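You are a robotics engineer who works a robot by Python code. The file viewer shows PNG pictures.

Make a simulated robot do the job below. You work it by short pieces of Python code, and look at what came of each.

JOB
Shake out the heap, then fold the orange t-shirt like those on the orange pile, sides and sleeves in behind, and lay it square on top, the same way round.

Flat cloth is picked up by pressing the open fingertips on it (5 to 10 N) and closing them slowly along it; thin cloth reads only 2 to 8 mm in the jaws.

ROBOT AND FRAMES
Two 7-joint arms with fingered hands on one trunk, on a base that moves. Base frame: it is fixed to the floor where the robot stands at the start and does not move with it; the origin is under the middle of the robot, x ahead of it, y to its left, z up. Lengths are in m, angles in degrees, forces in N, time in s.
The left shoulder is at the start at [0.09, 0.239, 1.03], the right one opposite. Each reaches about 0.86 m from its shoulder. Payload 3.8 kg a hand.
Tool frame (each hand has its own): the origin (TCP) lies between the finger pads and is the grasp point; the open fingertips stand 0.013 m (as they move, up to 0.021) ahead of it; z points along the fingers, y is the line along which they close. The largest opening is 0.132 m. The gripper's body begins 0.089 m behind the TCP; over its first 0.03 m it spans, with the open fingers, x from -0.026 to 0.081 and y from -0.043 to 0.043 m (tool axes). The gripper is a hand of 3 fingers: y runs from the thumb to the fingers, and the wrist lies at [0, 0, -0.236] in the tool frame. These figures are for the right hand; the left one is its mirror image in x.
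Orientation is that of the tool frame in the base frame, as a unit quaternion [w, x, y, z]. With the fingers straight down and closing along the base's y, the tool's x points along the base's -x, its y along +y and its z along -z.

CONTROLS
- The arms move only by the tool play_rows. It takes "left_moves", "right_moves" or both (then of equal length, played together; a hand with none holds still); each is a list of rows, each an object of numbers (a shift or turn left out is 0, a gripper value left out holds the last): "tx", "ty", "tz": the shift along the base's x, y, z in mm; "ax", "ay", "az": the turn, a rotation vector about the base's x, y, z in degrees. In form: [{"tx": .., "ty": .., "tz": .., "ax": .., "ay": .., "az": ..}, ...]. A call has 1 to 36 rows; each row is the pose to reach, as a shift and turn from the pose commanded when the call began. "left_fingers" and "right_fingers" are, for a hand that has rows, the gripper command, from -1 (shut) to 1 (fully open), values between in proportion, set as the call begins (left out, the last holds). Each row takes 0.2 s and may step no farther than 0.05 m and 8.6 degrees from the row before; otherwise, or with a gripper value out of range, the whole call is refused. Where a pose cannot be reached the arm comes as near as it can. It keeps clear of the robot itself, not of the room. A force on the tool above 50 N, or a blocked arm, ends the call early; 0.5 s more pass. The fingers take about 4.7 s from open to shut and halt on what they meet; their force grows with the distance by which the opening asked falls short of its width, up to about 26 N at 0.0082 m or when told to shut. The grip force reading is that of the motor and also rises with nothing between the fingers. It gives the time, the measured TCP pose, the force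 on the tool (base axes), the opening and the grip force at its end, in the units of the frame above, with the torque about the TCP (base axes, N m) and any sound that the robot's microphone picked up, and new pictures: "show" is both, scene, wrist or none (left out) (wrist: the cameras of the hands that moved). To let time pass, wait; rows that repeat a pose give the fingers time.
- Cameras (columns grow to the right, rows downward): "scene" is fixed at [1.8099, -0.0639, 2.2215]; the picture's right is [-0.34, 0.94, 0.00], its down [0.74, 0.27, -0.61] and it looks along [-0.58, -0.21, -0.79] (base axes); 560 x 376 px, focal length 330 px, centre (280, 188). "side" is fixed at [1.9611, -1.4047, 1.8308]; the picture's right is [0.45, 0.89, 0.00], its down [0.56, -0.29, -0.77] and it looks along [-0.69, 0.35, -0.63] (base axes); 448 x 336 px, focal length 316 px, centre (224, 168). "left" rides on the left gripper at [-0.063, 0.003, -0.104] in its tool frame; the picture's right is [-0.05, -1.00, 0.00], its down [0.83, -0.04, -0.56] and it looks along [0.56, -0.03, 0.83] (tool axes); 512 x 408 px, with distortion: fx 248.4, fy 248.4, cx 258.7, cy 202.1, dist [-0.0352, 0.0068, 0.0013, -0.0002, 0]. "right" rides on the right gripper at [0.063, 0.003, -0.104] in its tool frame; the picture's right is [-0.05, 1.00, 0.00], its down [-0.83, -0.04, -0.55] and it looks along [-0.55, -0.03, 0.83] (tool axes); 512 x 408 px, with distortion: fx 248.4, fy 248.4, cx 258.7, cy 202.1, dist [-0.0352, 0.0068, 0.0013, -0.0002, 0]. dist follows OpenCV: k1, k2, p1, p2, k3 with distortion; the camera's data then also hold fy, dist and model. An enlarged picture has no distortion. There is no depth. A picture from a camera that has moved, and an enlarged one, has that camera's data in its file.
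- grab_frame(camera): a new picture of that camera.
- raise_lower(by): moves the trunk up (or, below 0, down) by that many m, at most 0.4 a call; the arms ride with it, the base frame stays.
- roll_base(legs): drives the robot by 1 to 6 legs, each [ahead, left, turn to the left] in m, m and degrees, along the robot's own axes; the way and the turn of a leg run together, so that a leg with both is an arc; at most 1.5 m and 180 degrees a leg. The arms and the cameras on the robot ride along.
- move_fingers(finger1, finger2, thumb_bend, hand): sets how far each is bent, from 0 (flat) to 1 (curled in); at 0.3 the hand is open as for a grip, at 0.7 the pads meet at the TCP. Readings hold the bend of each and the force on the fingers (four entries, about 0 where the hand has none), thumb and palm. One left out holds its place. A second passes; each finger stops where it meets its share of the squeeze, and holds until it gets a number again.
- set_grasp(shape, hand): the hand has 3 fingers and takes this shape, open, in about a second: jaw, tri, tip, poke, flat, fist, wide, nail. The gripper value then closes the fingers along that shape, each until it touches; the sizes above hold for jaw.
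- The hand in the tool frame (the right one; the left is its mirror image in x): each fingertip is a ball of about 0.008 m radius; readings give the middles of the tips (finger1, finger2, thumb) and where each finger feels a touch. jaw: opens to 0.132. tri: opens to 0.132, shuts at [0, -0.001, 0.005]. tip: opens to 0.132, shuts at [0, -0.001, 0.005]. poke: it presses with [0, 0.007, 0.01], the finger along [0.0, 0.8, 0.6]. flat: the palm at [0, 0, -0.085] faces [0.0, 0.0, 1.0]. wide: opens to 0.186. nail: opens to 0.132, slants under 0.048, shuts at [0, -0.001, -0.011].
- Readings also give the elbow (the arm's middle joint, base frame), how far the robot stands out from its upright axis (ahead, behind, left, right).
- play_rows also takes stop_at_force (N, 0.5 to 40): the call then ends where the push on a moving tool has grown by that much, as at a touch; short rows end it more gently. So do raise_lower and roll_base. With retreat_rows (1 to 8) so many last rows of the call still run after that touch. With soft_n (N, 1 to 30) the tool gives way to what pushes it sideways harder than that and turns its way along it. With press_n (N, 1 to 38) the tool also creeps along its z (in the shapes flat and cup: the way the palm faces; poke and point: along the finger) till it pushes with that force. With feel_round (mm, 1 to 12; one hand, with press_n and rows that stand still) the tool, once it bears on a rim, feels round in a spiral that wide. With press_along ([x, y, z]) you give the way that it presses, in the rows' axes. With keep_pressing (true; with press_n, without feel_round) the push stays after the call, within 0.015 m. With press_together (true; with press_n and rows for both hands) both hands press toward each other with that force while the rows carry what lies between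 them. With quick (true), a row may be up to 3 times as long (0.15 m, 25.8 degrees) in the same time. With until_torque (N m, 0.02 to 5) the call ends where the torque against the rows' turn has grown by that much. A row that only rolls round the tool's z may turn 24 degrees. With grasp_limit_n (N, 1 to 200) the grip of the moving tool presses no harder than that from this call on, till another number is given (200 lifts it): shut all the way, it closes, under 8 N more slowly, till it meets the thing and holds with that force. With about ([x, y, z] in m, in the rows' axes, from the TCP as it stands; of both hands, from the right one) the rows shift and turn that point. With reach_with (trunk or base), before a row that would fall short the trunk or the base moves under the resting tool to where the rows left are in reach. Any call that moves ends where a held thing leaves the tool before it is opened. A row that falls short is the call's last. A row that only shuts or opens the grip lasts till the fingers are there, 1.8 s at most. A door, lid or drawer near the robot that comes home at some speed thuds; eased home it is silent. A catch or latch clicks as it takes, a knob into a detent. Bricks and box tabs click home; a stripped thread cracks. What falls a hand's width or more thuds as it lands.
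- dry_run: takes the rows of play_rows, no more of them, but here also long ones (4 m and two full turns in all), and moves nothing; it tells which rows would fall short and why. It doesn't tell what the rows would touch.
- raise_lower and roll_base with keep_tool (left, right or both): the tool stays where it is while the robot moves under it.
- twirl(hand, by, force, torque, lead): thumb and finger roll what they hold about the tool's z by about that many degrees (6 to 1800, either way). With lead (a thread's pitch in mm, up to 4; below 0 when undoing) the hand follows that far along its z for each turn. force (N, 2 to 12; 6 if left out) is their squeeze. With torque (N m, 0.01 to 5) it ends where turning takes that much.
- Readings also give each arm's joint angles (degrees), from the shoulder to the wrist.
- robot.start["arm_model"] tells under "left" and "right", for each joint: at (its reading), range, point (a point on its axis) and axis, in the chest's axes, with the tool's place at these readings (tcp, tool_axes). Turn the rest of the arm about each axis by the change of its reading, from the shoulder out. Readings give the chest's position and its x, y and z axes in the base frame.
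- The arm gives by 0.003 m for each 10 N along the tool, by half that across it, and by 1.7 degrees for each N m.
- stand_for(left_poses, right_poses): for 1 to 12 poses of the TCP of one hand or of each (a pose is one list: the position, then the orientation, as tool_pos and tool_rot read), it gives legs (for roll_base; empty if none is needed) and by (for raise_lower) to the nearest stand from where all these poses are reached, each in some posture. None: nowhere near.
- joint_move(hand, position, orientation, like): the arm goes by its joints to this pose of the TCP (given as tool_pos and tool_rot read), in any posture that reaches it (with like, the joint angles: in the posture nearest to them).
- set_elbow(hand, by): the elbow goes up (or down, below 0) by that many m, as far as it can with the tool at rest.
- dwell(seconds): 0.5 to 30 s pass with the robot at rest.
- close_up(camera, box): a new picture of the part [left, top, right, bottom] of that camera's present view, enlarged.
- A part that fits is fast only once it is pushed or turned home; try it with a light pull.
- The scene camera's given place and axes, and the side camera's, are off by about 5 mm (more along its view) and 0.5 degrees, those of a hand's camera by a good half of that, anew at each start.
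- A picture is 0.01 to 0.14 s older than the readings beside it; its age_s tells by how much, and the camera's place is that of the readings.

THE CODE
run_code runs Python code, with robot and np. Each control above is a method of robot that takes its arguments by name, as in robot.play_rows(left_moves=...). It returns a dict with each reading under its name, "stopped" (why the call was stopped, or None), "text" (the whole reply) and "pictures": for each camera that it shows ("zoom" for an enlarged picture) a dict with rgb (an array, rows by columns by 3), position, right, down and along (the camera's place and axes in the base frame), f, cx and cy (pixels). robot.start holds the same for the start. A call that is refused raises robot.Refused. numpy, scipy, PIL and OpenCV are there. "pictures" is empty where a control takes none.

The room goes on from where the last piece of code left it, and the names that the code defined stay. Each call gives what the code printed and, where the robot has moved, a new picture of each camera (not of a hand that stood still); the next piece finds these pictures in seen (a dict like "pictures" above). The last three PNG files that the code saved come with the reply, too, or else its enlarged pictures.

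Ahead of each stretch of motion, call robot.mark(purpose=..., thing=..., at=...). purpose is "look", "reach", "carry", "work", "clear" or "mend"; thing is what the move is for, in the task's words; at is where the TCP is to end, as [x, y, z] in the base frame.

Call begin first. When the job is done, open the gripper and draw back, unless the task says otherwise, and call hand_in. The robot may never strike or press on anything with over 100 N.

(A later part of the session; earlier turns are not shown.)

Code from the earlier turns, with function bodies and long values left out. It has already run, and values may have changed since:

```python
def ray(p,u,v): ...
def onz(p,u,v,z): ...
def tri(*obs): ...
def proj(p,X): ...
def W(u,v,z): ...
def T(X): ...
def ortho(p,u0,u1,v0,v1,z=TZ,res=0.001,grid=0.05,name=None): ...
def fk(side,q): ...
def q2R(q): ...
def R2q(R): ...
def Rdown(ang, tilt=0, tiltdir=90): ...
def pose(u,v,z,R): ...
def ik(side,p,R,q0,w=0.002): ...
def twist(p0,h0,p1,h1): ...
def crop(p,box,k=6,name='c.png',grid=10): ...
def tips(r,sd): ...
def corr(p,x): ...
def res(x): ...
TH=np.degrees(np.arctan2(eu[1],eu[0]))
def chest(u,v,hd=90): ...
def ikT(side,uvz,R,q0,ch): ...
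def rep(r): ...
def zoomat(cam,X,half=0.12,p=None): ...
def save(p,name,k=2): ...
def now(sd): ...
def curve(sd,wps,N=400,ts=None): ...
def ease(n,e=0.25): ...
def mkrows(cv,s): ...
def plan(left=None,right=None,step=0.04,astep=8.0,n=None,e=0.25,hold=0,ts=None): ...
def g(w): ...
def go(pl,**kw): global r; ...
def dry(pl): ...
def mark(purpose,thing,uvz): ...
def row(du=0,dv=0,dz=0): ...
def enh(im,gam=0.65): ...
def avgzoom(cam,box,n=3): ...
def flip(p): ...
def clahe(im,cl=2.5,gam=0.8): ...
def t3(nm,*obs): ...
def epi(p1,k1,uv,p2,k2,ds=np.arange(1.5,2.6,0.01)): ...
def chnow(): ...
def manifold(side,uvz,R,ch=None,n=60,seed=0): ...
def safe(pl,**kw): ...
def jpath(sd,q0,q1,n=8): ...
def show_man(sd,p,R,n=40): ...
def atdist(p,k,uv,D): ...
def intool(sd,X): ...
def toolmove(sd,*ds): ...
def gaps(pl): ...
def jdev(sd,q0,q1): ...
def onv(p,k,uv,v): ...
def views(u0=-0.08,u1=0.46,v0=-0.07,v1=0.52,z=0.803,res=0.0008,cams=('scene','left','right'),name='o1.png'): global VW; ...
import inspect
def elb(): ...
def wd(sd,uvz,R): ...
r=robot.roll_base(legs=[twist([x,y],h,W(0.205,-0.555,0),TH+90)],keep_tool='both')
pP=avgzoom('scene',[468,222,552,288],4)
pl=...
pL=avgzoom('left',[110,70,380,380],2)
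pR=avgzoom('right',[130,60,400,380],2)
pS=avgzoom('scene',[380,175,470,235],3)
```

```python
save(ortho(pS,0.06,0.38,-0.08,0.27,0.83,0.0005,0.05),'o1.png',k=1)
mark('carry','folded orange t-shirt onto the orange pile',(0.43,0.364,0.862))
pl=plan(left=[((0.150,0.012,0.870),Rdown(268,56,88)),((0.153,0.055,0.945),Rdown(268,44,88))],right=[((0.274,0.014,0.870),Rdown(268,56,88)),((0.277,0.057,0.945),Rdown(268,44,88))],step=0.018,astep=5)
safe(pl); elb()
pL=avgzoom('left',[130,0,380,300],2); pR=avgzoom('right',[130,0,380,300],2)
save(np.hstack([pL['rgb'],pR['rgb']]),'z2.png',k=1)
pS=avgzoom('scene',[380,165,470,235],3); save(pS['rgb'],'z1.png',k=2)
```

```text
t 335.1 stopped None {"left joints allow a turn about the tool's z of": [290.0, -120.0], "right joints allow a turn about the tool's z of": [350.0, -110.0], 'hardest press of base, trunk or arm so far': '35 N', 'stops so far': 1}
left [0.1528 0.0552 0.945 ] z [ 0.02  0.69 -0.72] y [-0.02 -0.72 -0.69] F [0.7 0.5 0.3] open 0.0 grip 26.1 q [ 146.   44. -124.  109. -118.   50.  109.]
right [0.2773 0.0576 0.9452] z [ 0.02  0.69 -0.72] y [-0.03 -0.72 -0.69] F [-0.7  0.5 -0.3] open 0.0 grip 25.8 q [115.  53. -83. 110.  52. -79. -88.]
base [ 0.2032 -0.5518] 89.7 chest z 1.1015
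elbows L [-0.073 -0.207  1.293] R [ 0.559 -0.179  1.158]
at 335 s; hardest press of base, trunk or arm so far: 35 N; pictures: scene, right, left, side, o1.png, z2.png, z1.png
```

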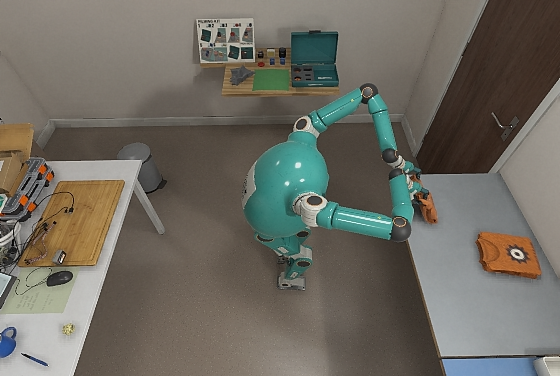

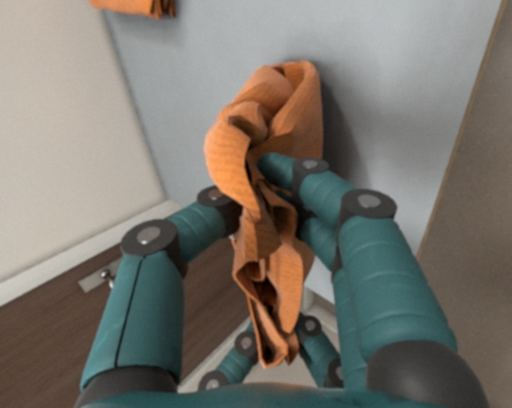

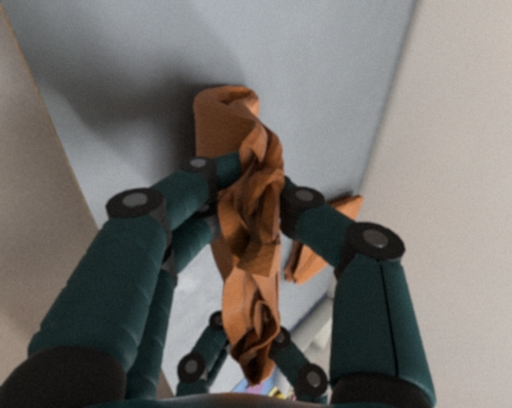

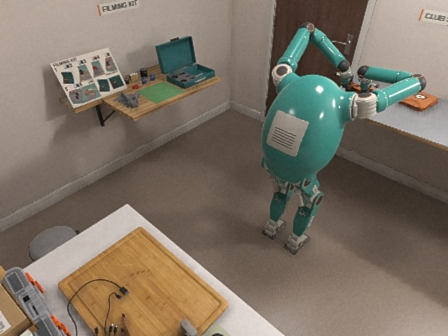

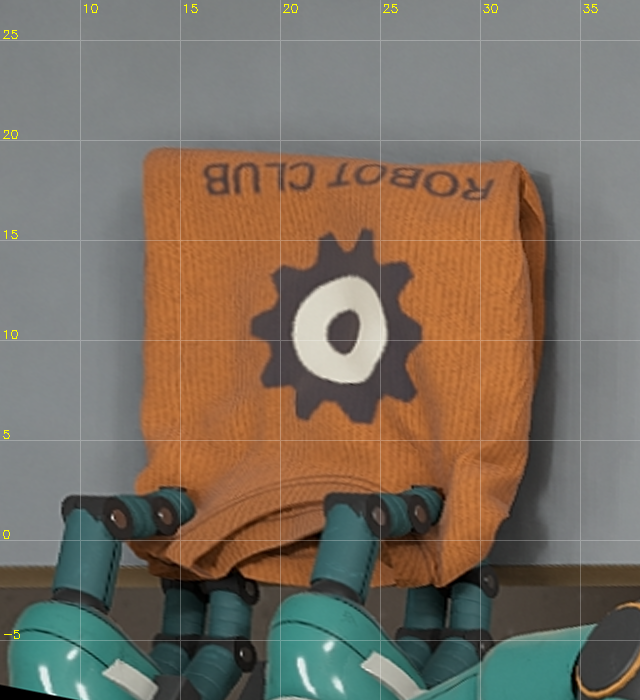

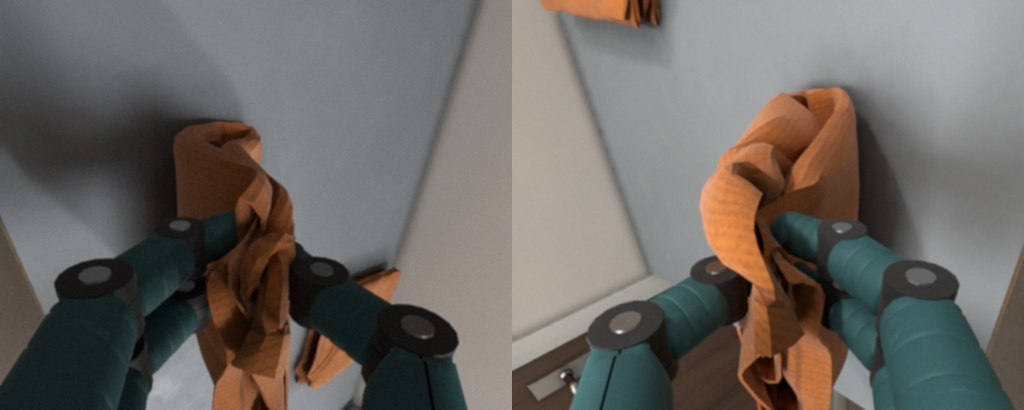

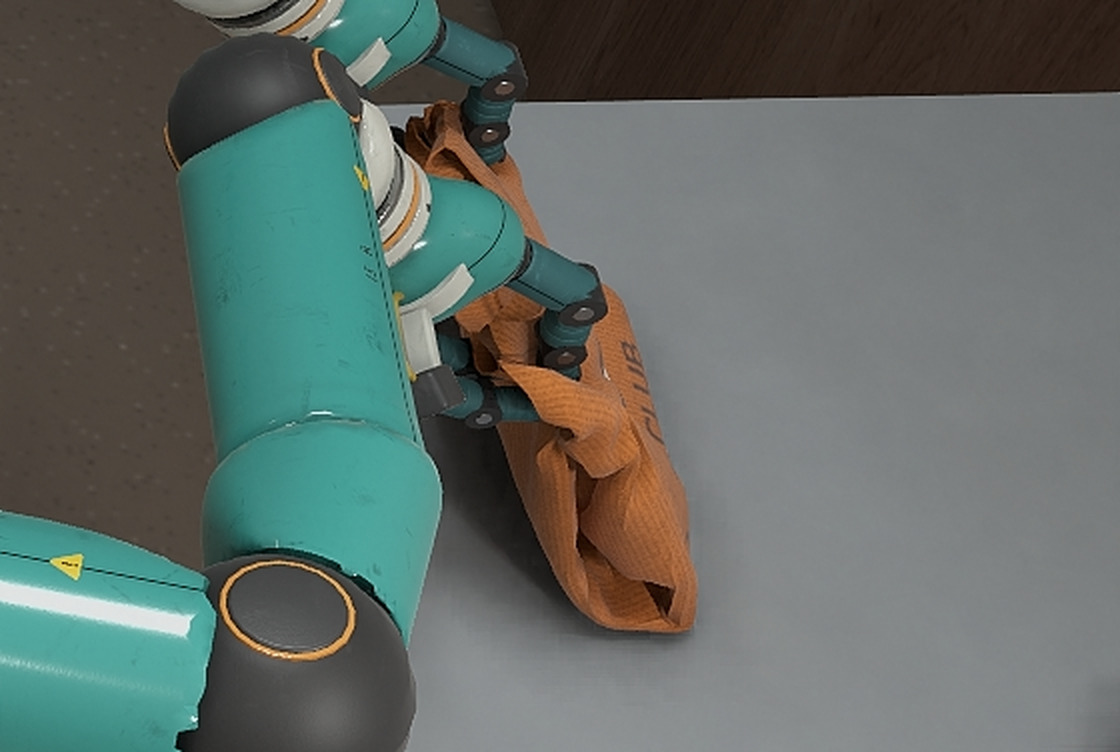

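```python
pl=plan(left=[((0.156,0.105,1.005),Rdown(268,38,88)),((0.158,0.135,1.065),Rdown(268,36,88))],right=[((0.282,0.107,1.005),Rdown(268,38,88)),((0.285,0.135,1.065),Rdown(268,36,88))],step=0.02,astep=5)
safe(pl); elb()
pL=avgzoom('left',[130,0,380,300],2); pR=avgzoom('right',[130,0,380,300],2)
save(np.hstack([pL['rgb'],pR['rgb']]),'z2.png',k=1)
pS=avgzoom('scene',[380,155,480,235],3); save(pS['rgb'],'z1.png',k=2)
pD=avgzoom('side',[340,50,448,130],3); save(pD['rgb'],'z3.png',k=2)
```

```text
t 337.6 stopped None {"left joints allow a turn about the tool's z of": [230.0, -110.0], "right joints allow a turn about the tool's z of": [360.0, -50.0], 'hardest press of base, trunk or arm so far': '35 N', 'stops so far': 1}
left [0.1586 0.1349 1.0651] z [ 0.02  0.59 -0.81] y [-0.02 -0.81 -0.59] F [0.9 0.2 0.6] open 0.0 grip 26.1 q [ 146.   42. -112.   76.  -82.   58.   62.]
right [0.2843 0.1348 1.0647] z [ 0.02  0.59 -0.81] y [-0.03 -0.81 -0.59] F [-1.4  0.3 -0.4] open 0.0 grip 26.0 q [ 125.   48.  -78.   79.   74.  -80. -117.]
base [ 0.2032 -0.5518] 89.7 chest z 1.1022
elbows L [-0.063 -0.207  1.295] R [ 0.519 -0.179  1.212]
at 344 s; hardest press of base, trunk or arm so far: 35 N; pictures: scene, right, left, side, z2.png, z1.png, z3.png
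```

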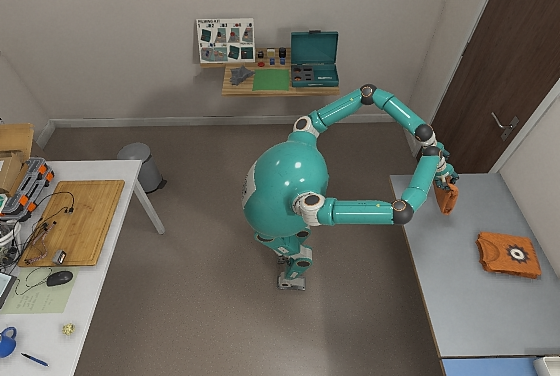

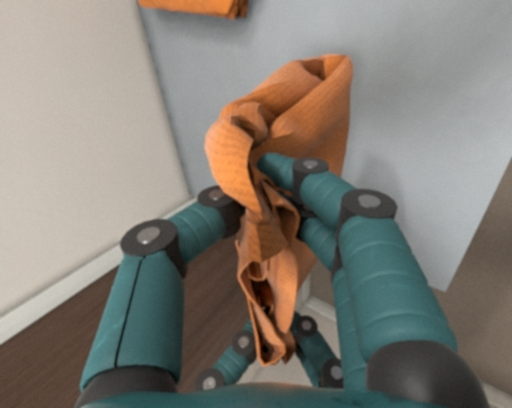

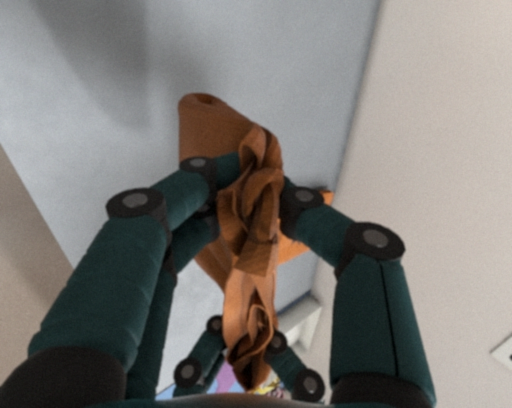

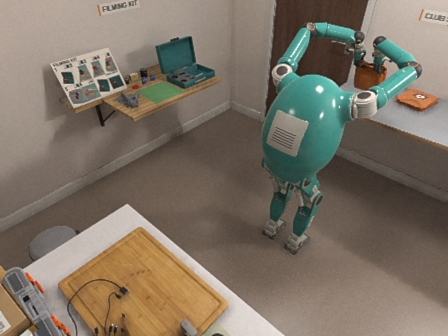

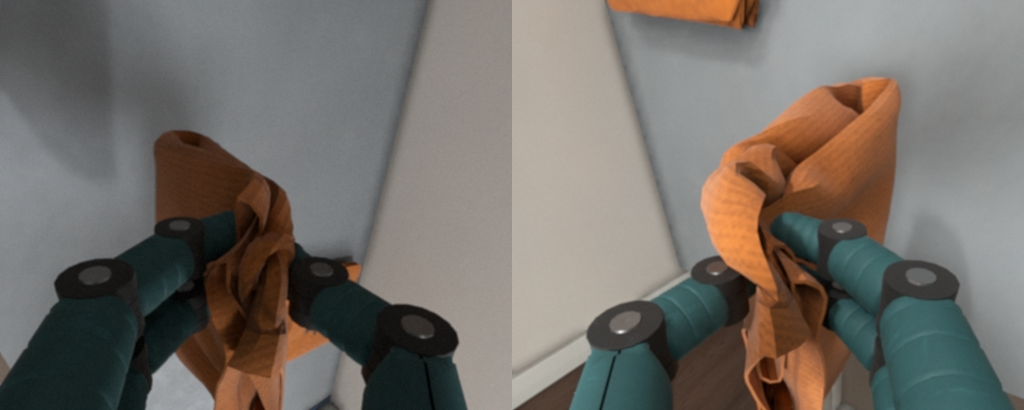

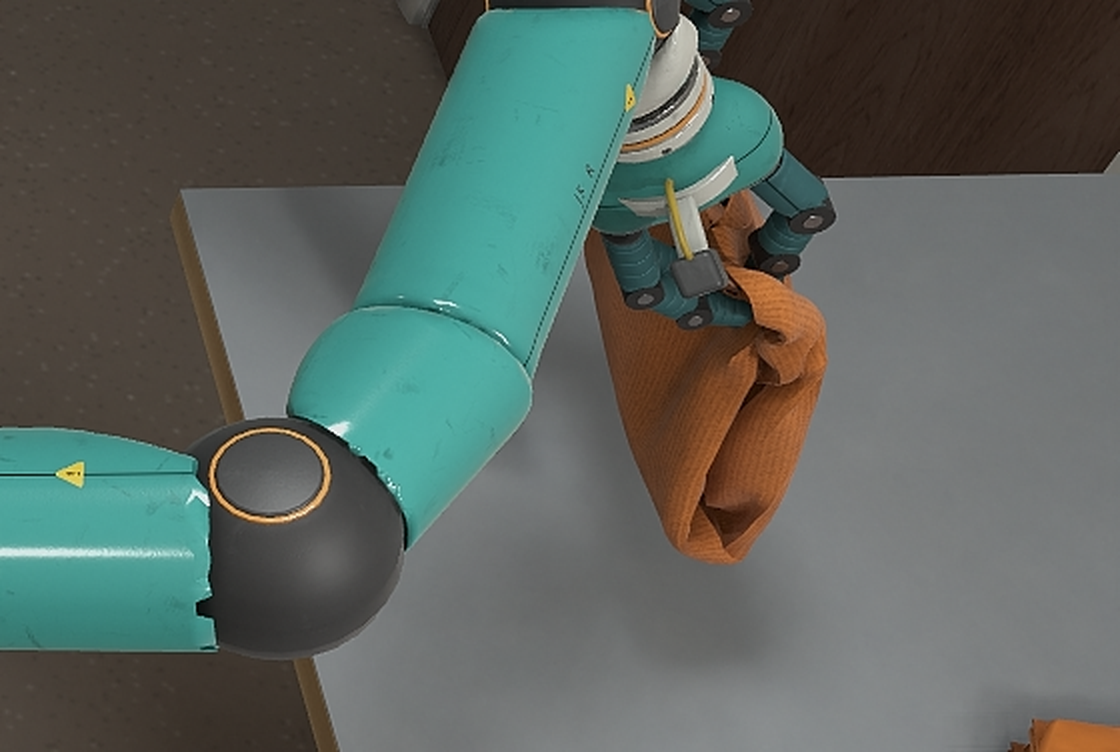

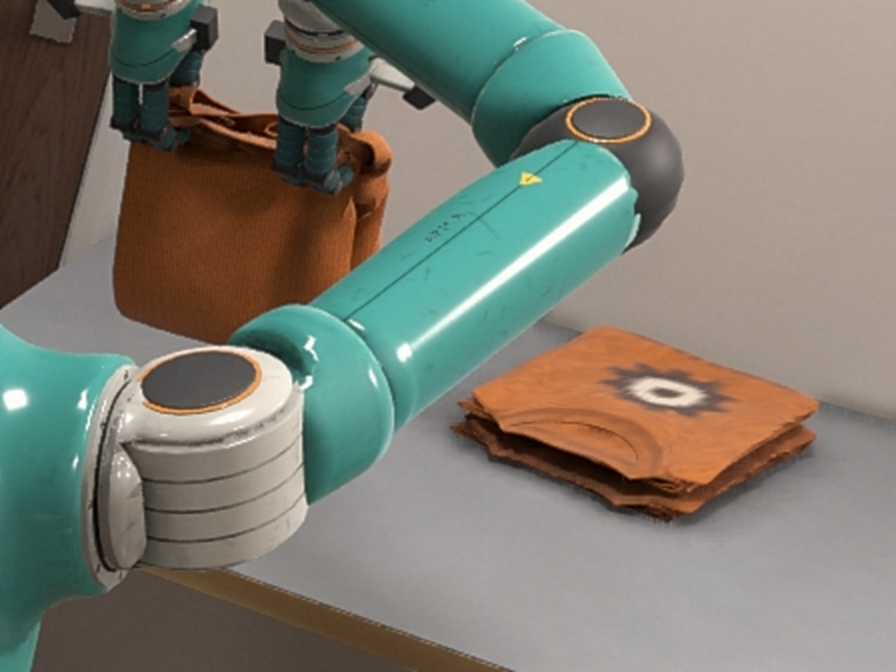

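```python
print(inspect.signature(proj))
def sp(u,v,z=0.83):
    q=proj(pP,W(u,v,z)); return (pP,1,(float(np.ravel(q)[0]),float(np.ravel(q)[1])))
t3('pile logo',sp(0.509,0.471),(pD,2,(667,391)))
t3('pile far-left',sp(0.426,0.565),(pD,2,(597,327)))
t3('pile far-right',sp(0.610,0.532),(pD,2,(818,402)))
t3('pile near-left',sp(0.388,0.358),(pD,2,(472,392)))
t3('pile near-right',sp(0.583,0.322),(pD,2,(700,482)))
t3('pile tip L',sp(0.432,0.319),(pD,2,(500,430)))
t3('pile tip R',sp(0.536,0.302),(pD,2,(618,470)))
t3('bottom R',(pS,2,(718,563)),(pR,1,(868-512,80)))
t3('bottom L',(pD,2,(122,312)),(pL,1,(172,132)))
```

```text
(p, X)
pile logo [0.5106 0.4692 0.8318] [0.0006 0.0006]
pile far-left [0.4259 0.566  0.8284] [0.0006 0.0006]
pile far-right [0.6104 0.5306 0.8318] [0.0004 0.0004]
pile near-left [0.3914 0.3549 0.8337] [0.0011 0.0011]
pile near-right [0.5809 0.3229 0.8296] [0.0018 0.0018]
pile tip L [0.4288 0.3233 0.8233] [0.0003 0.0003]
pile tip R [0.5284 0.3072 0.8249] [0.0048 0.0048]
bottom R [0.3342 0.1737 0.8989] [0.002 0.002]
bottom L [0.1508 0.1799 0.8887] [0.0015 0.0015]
at 344 s; hardest press of base, trunk or arm so far: 35 N; pictures: none, as the robot has not moved
```

```python
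x,y,h=r['robot x, y, heading']
leg=twist([x,y],h,W(0.381,-0.24,0),TH+82.3); print(leg)
r=robot.roll_base(legs=[leg]); rep(r); elb()
pS=avgzoom('scene',[450,195,560,295],3); save(pS['rgb'],'z1.png',k=2)
pD=avgzoom('side',[360,30,448,130],3); save(pD['rgb'],'z3.png',k=2)
pL=robot.grab_frame(camera='left')['pictures']['left']; pR=robot.grab_frame(camera='right')['pictures']['right']
save(np.hstack([pL['rgb'],pR['rgb']]),'z2.png',k=1)
```

```text
[0.32361839130174236, -0.15574618927969233, -7.416214162104438]
t 350.0 stopped None {'hardest press of base, trunk or arm so far': '35 N', 'stops so far': 1}
left [0.4207 0.4525 1.065 ] z [ 0.09  0.58 -0.81] y [-0.12 -0.8  -0.59] F [1.4 0.4 0.2] open 0.0 grip 25.4 q [ 146.   42. -112.   76.  -82.   58.   62.]
right [0.5462 0.4361 1.065 ] z [ 0.1   0.58 -0.81] y [-0.12 -0.8  -0.59] F [-1.5  0.8 -0.6] open 0.0 grip 25.7 q [ 125.   48.  -78.   79.   74.  -80. -118.]
base [ 0.3797 -0.2384] 82.6 chest z 1.1022
elbows L [0.159 0.14  1.295] R [0.74  0.097 1.212]
at 351 s; hardest press of base, trunk or arm so far: 35 N; pictures: scene, right, left, side, z1.png, z3.png, z2.png
```

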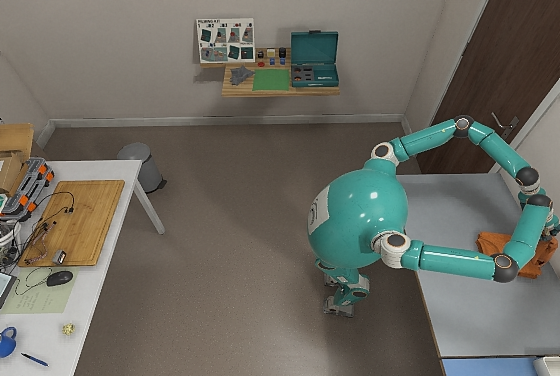

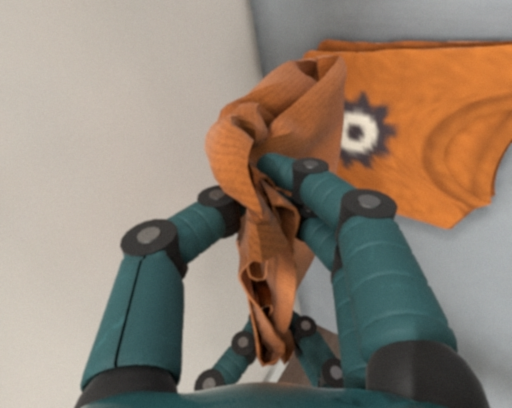

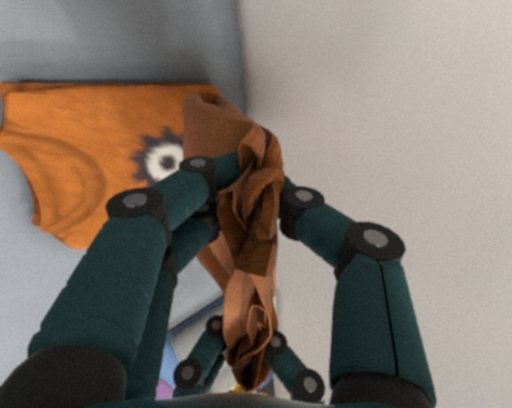

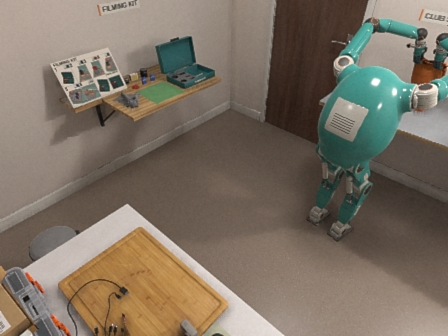

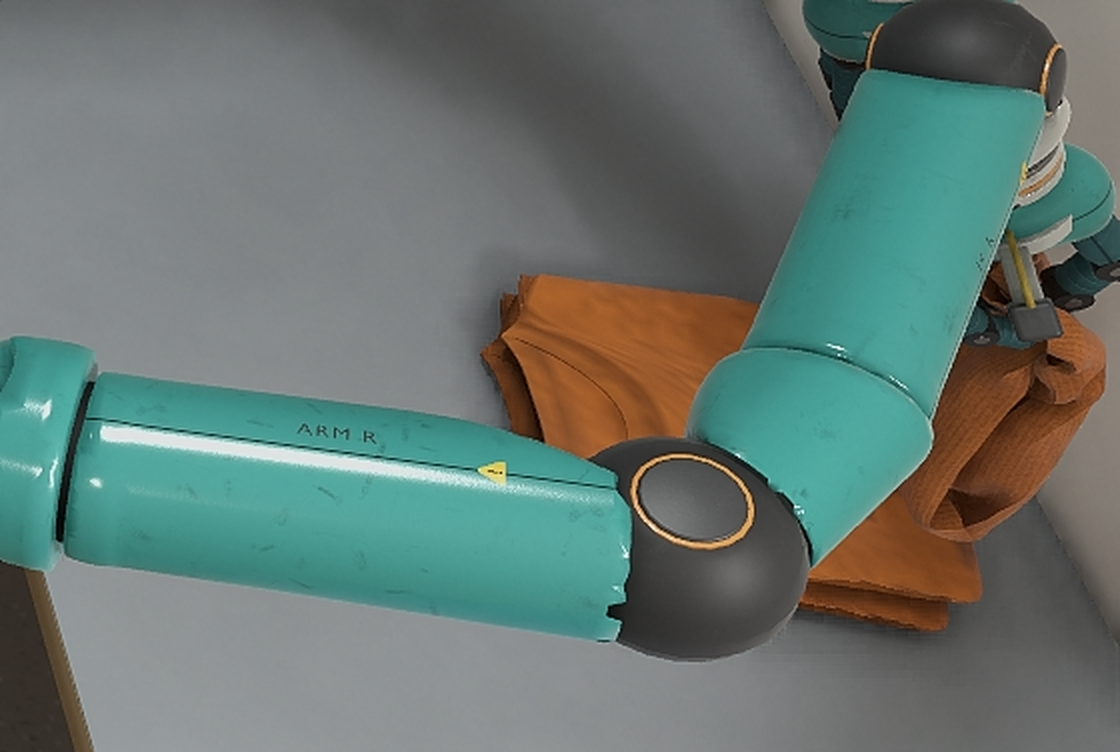

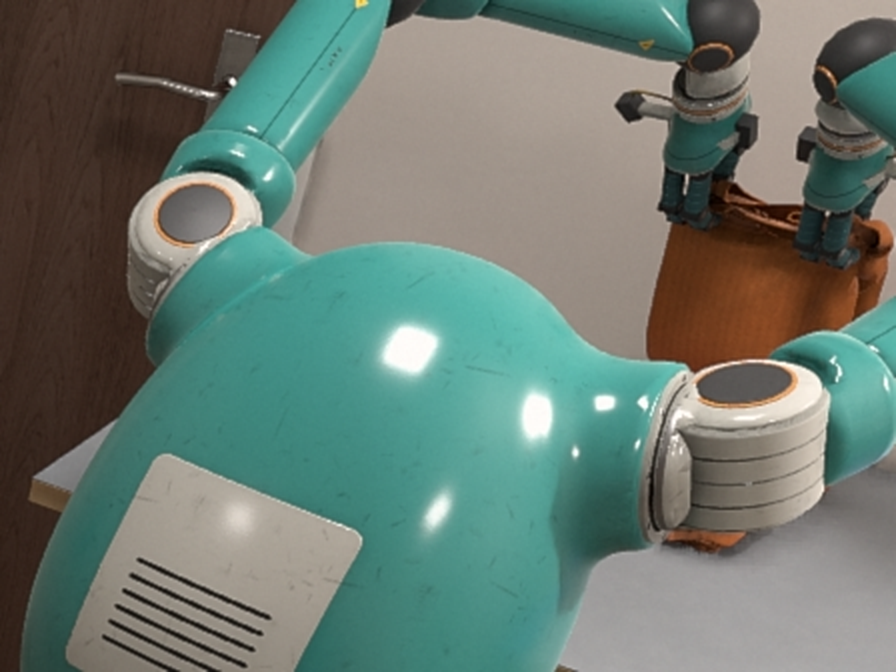

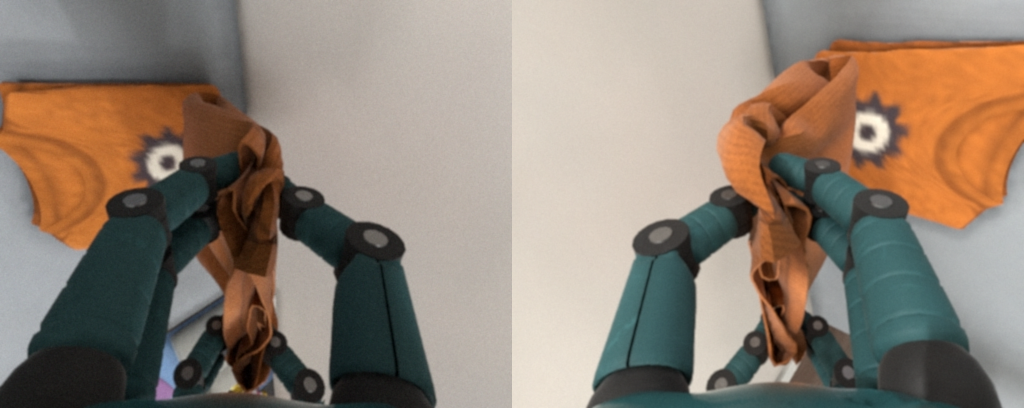

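```python
print('logo L',np.round(T(onz(pL,168,163,0.832)),4),'R',np.round(T(onz(pR,362,131,0.832)),4))
t3('logo hands',(pL,1,(168,163)),(pR,1,(362,131)))
print('far-left side L',np.round(T(onz(pL,200,93,0.83)),3),np.round(T(onz(pL,20,91,0.83)),3),' right side R',np.round(T(onz(pR,320,51,0.83)),3),np.round(T(onz(pR,500,44,0.83)),3))
AX=np.array([np.cos(np.radians(81)),np.sin(np.radians(81))]); HL=np.array([np.cos(np.radians(-7.0)),np.sin(np.radians(-7.0))])
MID=np.array([0.478,0.365])
def two(path,half=0.063,mid=None,yaw=261):
    m0=MID if mid is None else np.array(mid)
    L=[];R_=[]
    for s,z,tl in path:
        m=m0+s*AX
        L.append(((*(m-half*HL),z),Rdown(yaw,tl,yaw-180))); R_.append(((*(m+half*HL),z),Rdown(yaw,tl,yaw-180)))
    return dict(left=L,right=R_)
w=two([(0.125,1.058,36),(0.158,1.035,36),(0.158,1.014,36)],mid=MID+np.array([-0.004,0]))
print(w['left'][-1][0],w['right'][-1][0])
pl=plan(**w,step=0.012,astep=4); print(len(pl['left_moves'])); dry(pl)
```

```text
logo L [0.5101 0.4632 0.832 ] R [0.5124 0.4561 0.832 ]
logo hands [0.5114 0.4607 0.8279] [0.0033 0.0033]
far-left side L [0.435 0.53  0.83 ] [0.393 0.359 0.83 ]  right side R [0.608 0.506 0.83 ] [0.586 0.343 0.83 ]
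(np.float64(0.4361862379229532), np.float64(0.5287325264485561), 1.014) (np.float64(0.5612470530297597), np.float64(0.5133769891795075), 1.014)
14
rows 14 every row is in reach
left fingertips at the last pose, as now bent (base frame): [[0.697, 0.742, 1.004], [0.72, 0.747, 1.006], [0.705, 0.759, 1.018]]
right fingertips at the last pose, as now bent (base frame): [[0.843, 0.777, 1.006], [0.819, 0.771, 1.004], [0.828, 0.786, 1.015]]
at 351 s; hardest press of base, trunk or arm so far: 35 N; pictures: scene, side
```

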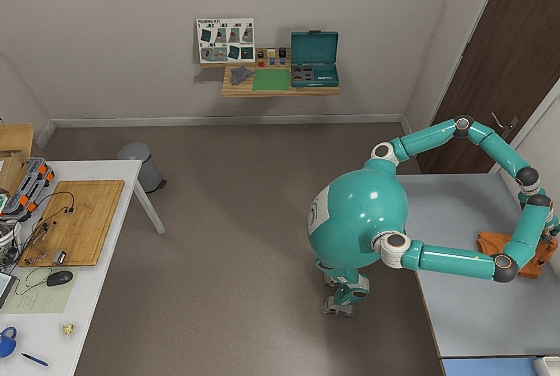

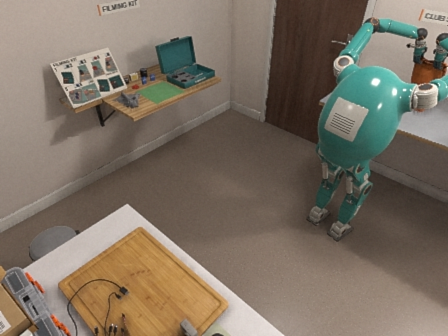

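```python
w=two([(0.122,1.058,36),(0.153,1.035,36),(0.153,1.014,36)],mid=MID+np.array([-0.006,0]))
pl=plan(**w,step=0.012,astep=4)
safe(pl); elb()
pS=avgzoom('scene',[470,205,560,295],3); save(pS['rgb'],'z1.png',k=2)
pL=avgzoom('left',[0,30,300,270],2); pR=avgzoom('right',[212,0,512,240],2)
save(pL['rgb'],'z2.png',k=2); save(pR['rgb'],'z3.png',k=2)
```

```text
t 354.0 stopped None {"left joints allow a turn about the tool's z of": [220.0, -130.0], "right joints allow a turn about the tool's z of": [310.0, -40.0], 'hardest press of base, trunk or arm so far': '35 N', 'stops so far': 1}
left [0.4342 0.5244 1.0137] z [ 0.09  0.58 -0.81] y [-0.13 -0.8  -0.59] F [1.6 0.6 0.2] open 0.0 grip 25.8 q [ 134.   32. -110.   53.  -80.   55.   49.]
right [0.5587 0.5092 1.014 ] z [ 0.09  0.58 -0.81] y [-0.13 -0.8  -0.59] F [-1.6  0.3 -0.7] open 0.0 grip 26.2 q [ 120.   38.  -77.   56.   72.  -71. -130.]
base [ 0.3798 -0.2382] 82.6 chest z 1.1022
elbows L [0.207 0.17  1.229] R [0.697 0.121 1.173]
at 358 s; hardest press of base, trunk or arm so far: 35 N; pictures: scene, right, left, side, z1.png, z2.png, z3.png
```

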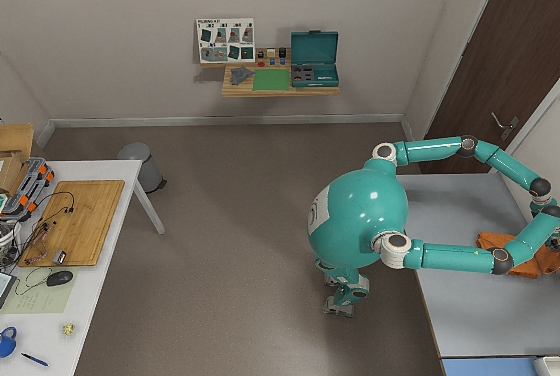

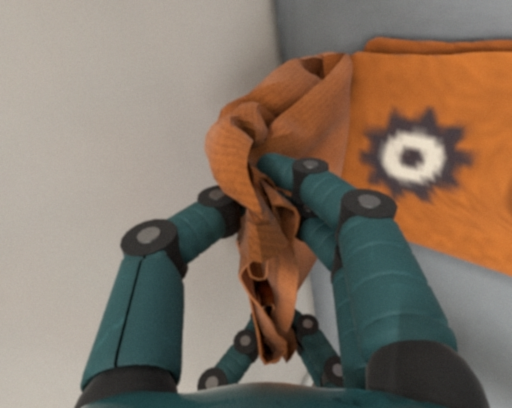

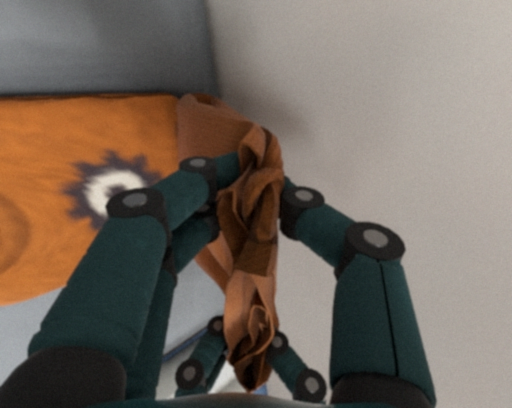

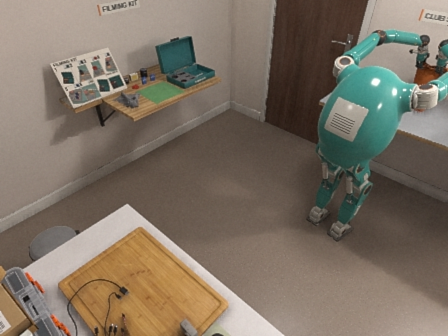

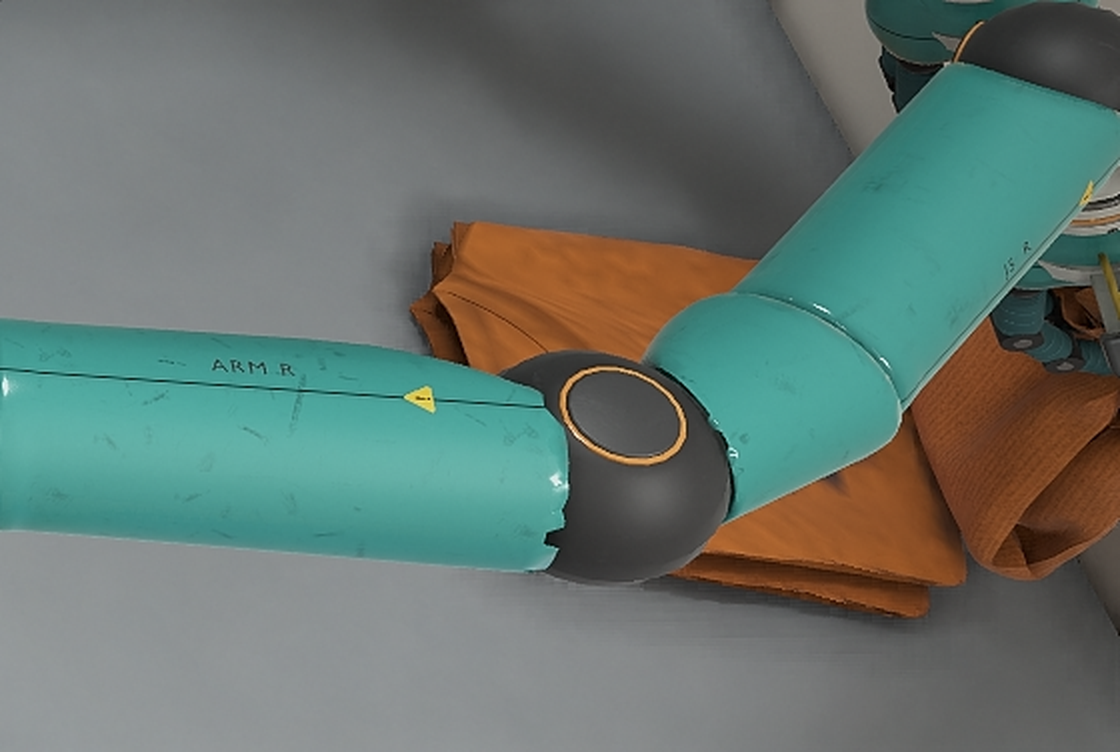

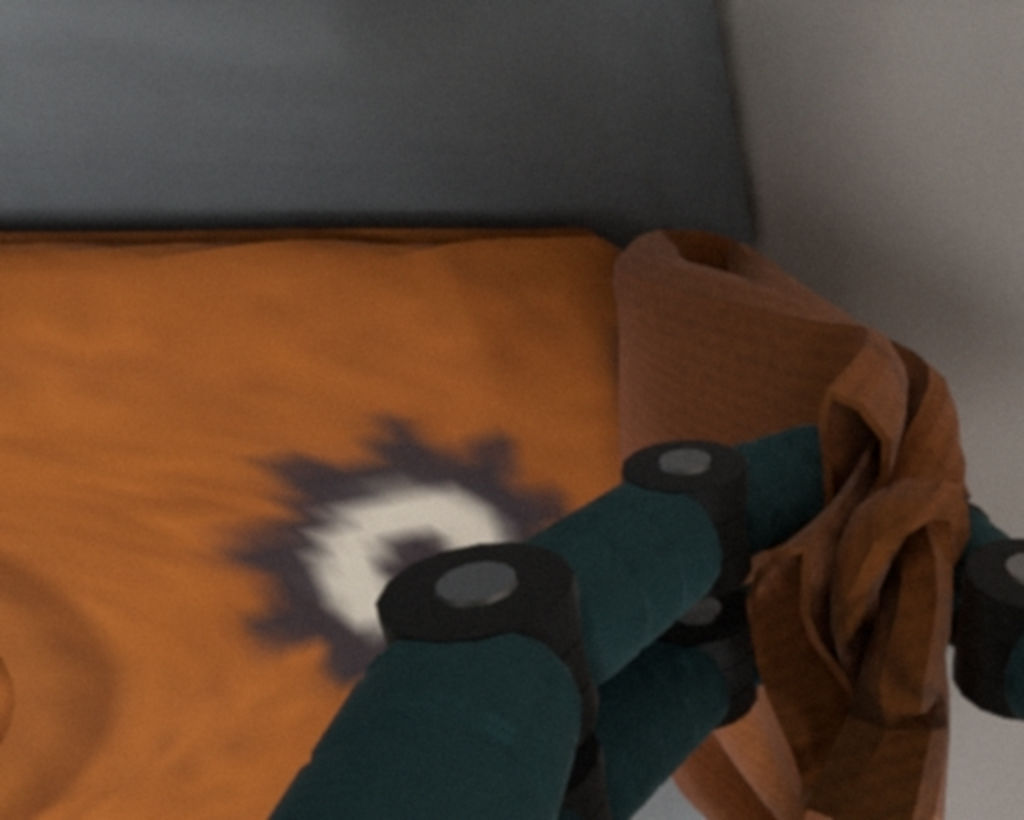

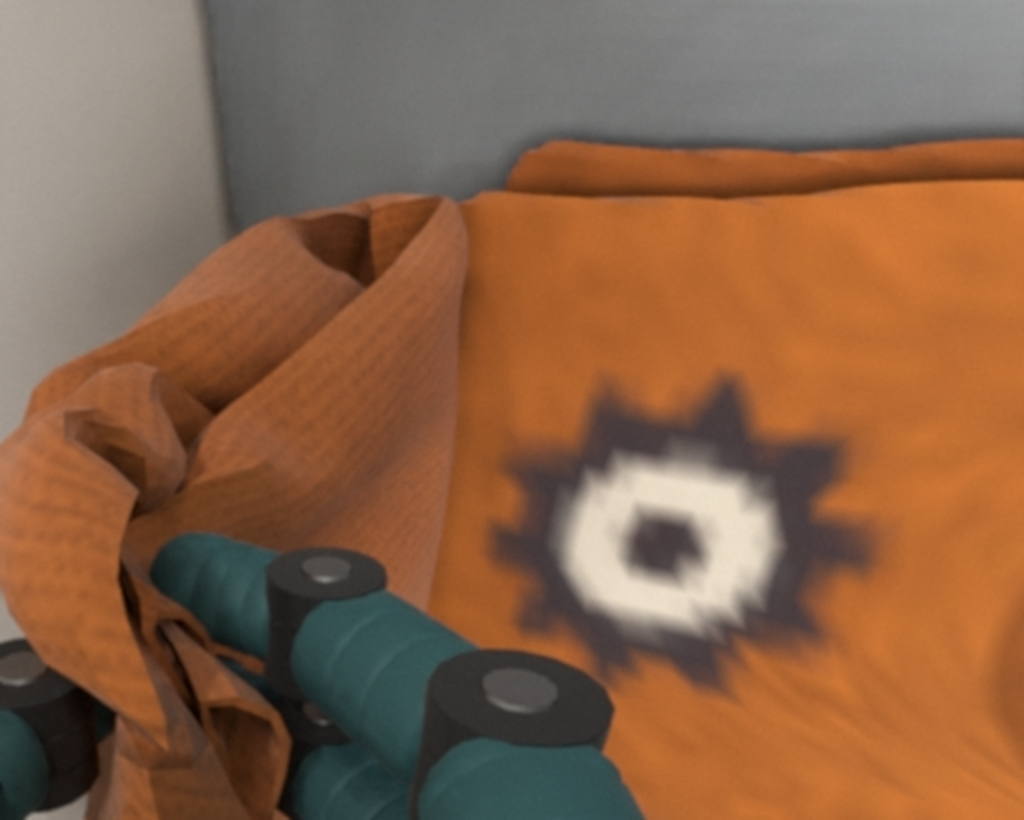

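```python
w=two([(0.143,1.000,36),(0.118,0.984,38),(0.080,0.958,42),(0.042,0.918,46),(0.024,0.892,49)],mid=MID+np.array([-0.004,0]))
pl=plan(**w,step=0.012,astep=4); print(len(pl['left_moves']))
safe(pl); elb()
pS=avgzoom('scene',[465,205,560,295],3); save(pS['rgb'],'z1.png',k=2)
pL=avgzoom('left',[100,0,400,240],2); pR=avgzoom('right',[130,0,430,240],2)
save(pL['rgb'],'z2.png',k=2); save(pR['rgb'],'z3.png',k=2)
```

```text
19
t 367.8 stopped None {"left joints allow a turn about the tool's z of": [310.0, -110.0], "right joints allow a turn about the tool's z of": [350.0, -130.0], 'hardest press of base, trunk or arm so far': '35 N', 'stops so far': 1}
left [0.415  0.3958 0.8928] z [ 0.12  0.74 -0.66] y [-0.11 -0.65 -0.75] F [1.3 0.5 0.1] open 0.0004 grip 26.1 q [ 138.   39. -125.  105. -133.   53.  119.]
right [0.54   0.38   0.8922] z [ 0.12  0.75 -0.66] y [-0.1  -0.65 -0.76] F [-1.2  0.6  0. ] open 0.0 grip 25.6 q [109.  51. -88. 108.  38. -75. -83.]
base [ 0.3798 -0.2382] 82.6 chest z 1.1021
elbows L [0.17  0.166 1.247] R [0.78  0.095 1.124]
at 369 s; hardest press of base, trunk or arm so far: 35 N; pictures: scene, right, left, side, z1.png, z2.png, z3.png
```

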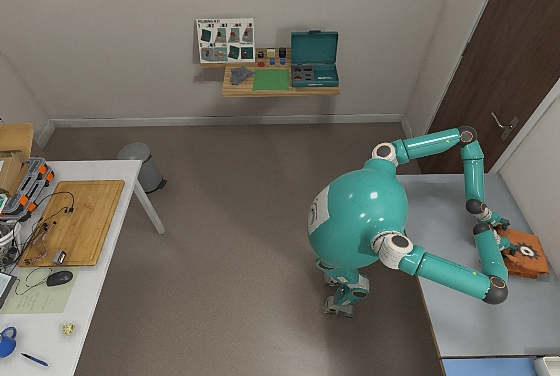

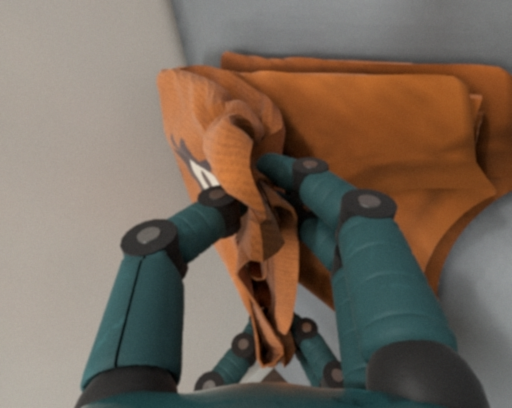

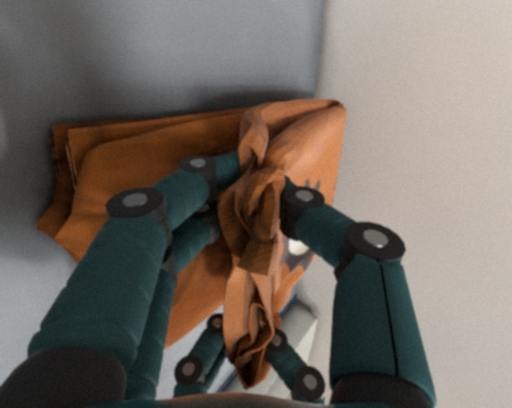

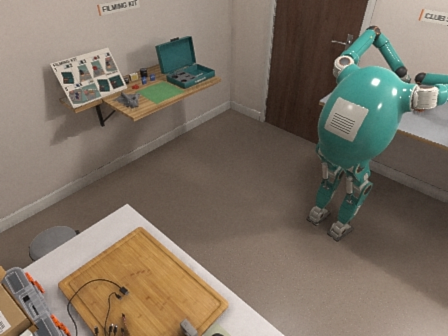

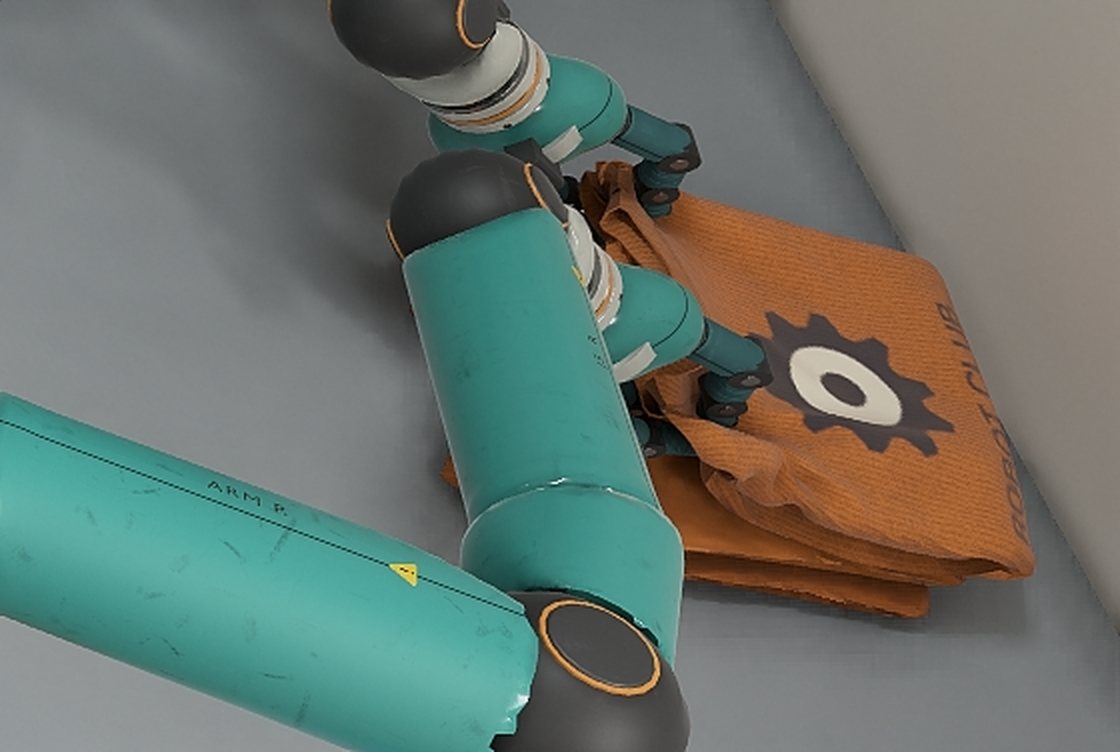

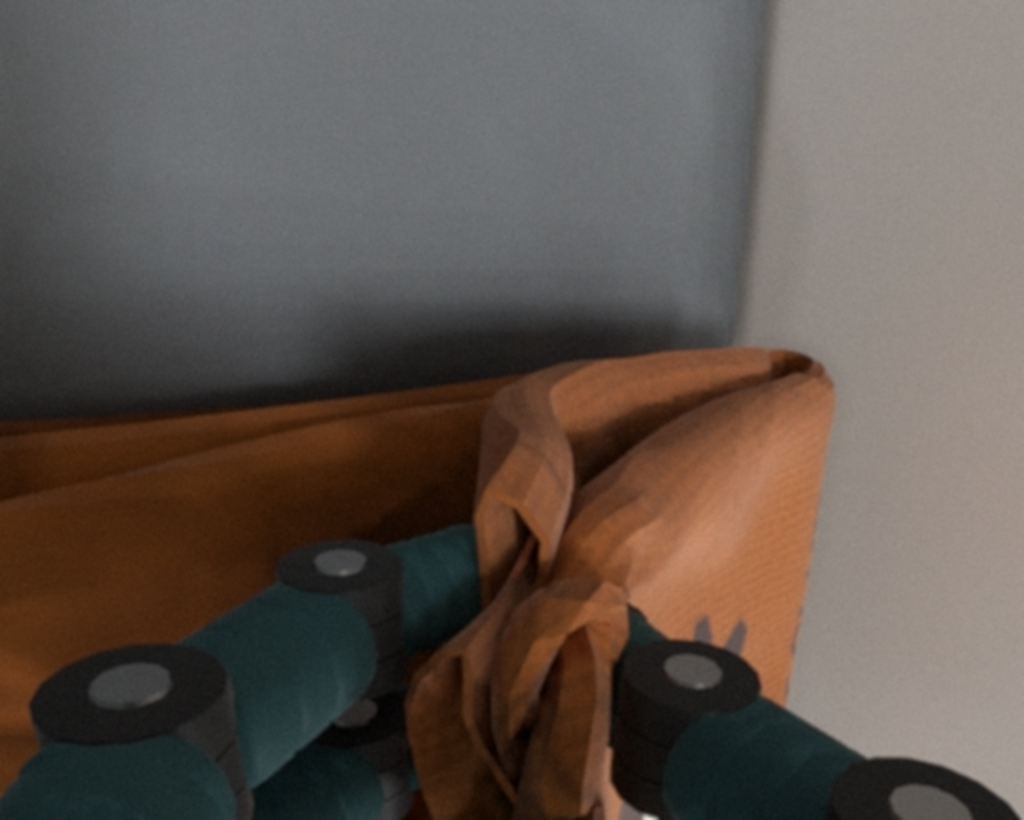

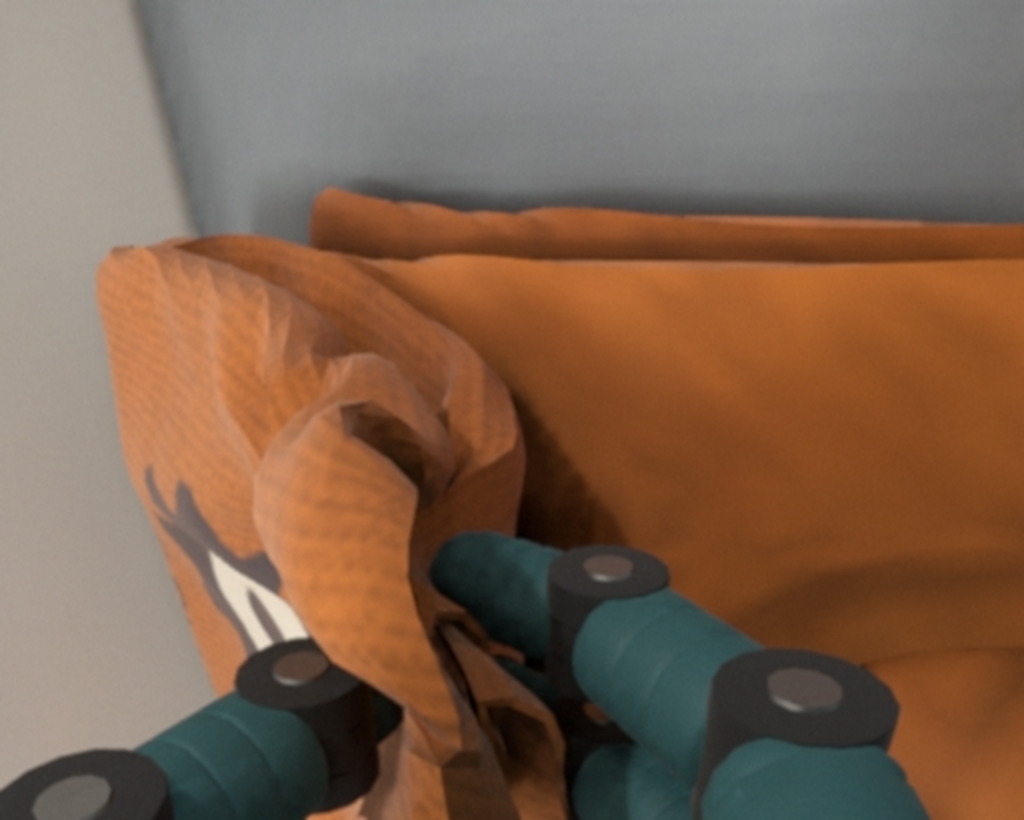

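```python
t3('fold R',(pS,2,(1032,568)),(pR,2,(103,262)))
t3('fold L',(pS,2,(925,262)),(pL,2,(828,378)))
t3('logo',(pS,2,(845,388)),(pR,2,(268,615)))
t3('lower pile far-right',(pS,2,(925,614)),(pR,2,(328,190)))
save(np.hstack([ortho(pS,0.35,0.67,0.28,0.63,0.855,0.0005,0.05),ortho(pP,0.35,0.67,0.28,0.63,0.83,0.0005,0.05)]),'o1.png',k=1)
```

```text
fold R [0.6113 0.5491 0.8591] [0.0027 0.0027]
fold L [0.4359 0.578  0.8559] [0.0038 0.0038]
logo [0.5138 0.4936 0.8653] [0.0002 0.0002]
lower pile far-right [0.6167 0.5243 0.8003] [0.0027 0.0027]
at 369 s; hardest press of base, trunk or arm so far: 35 N; pictures: o1.png
```

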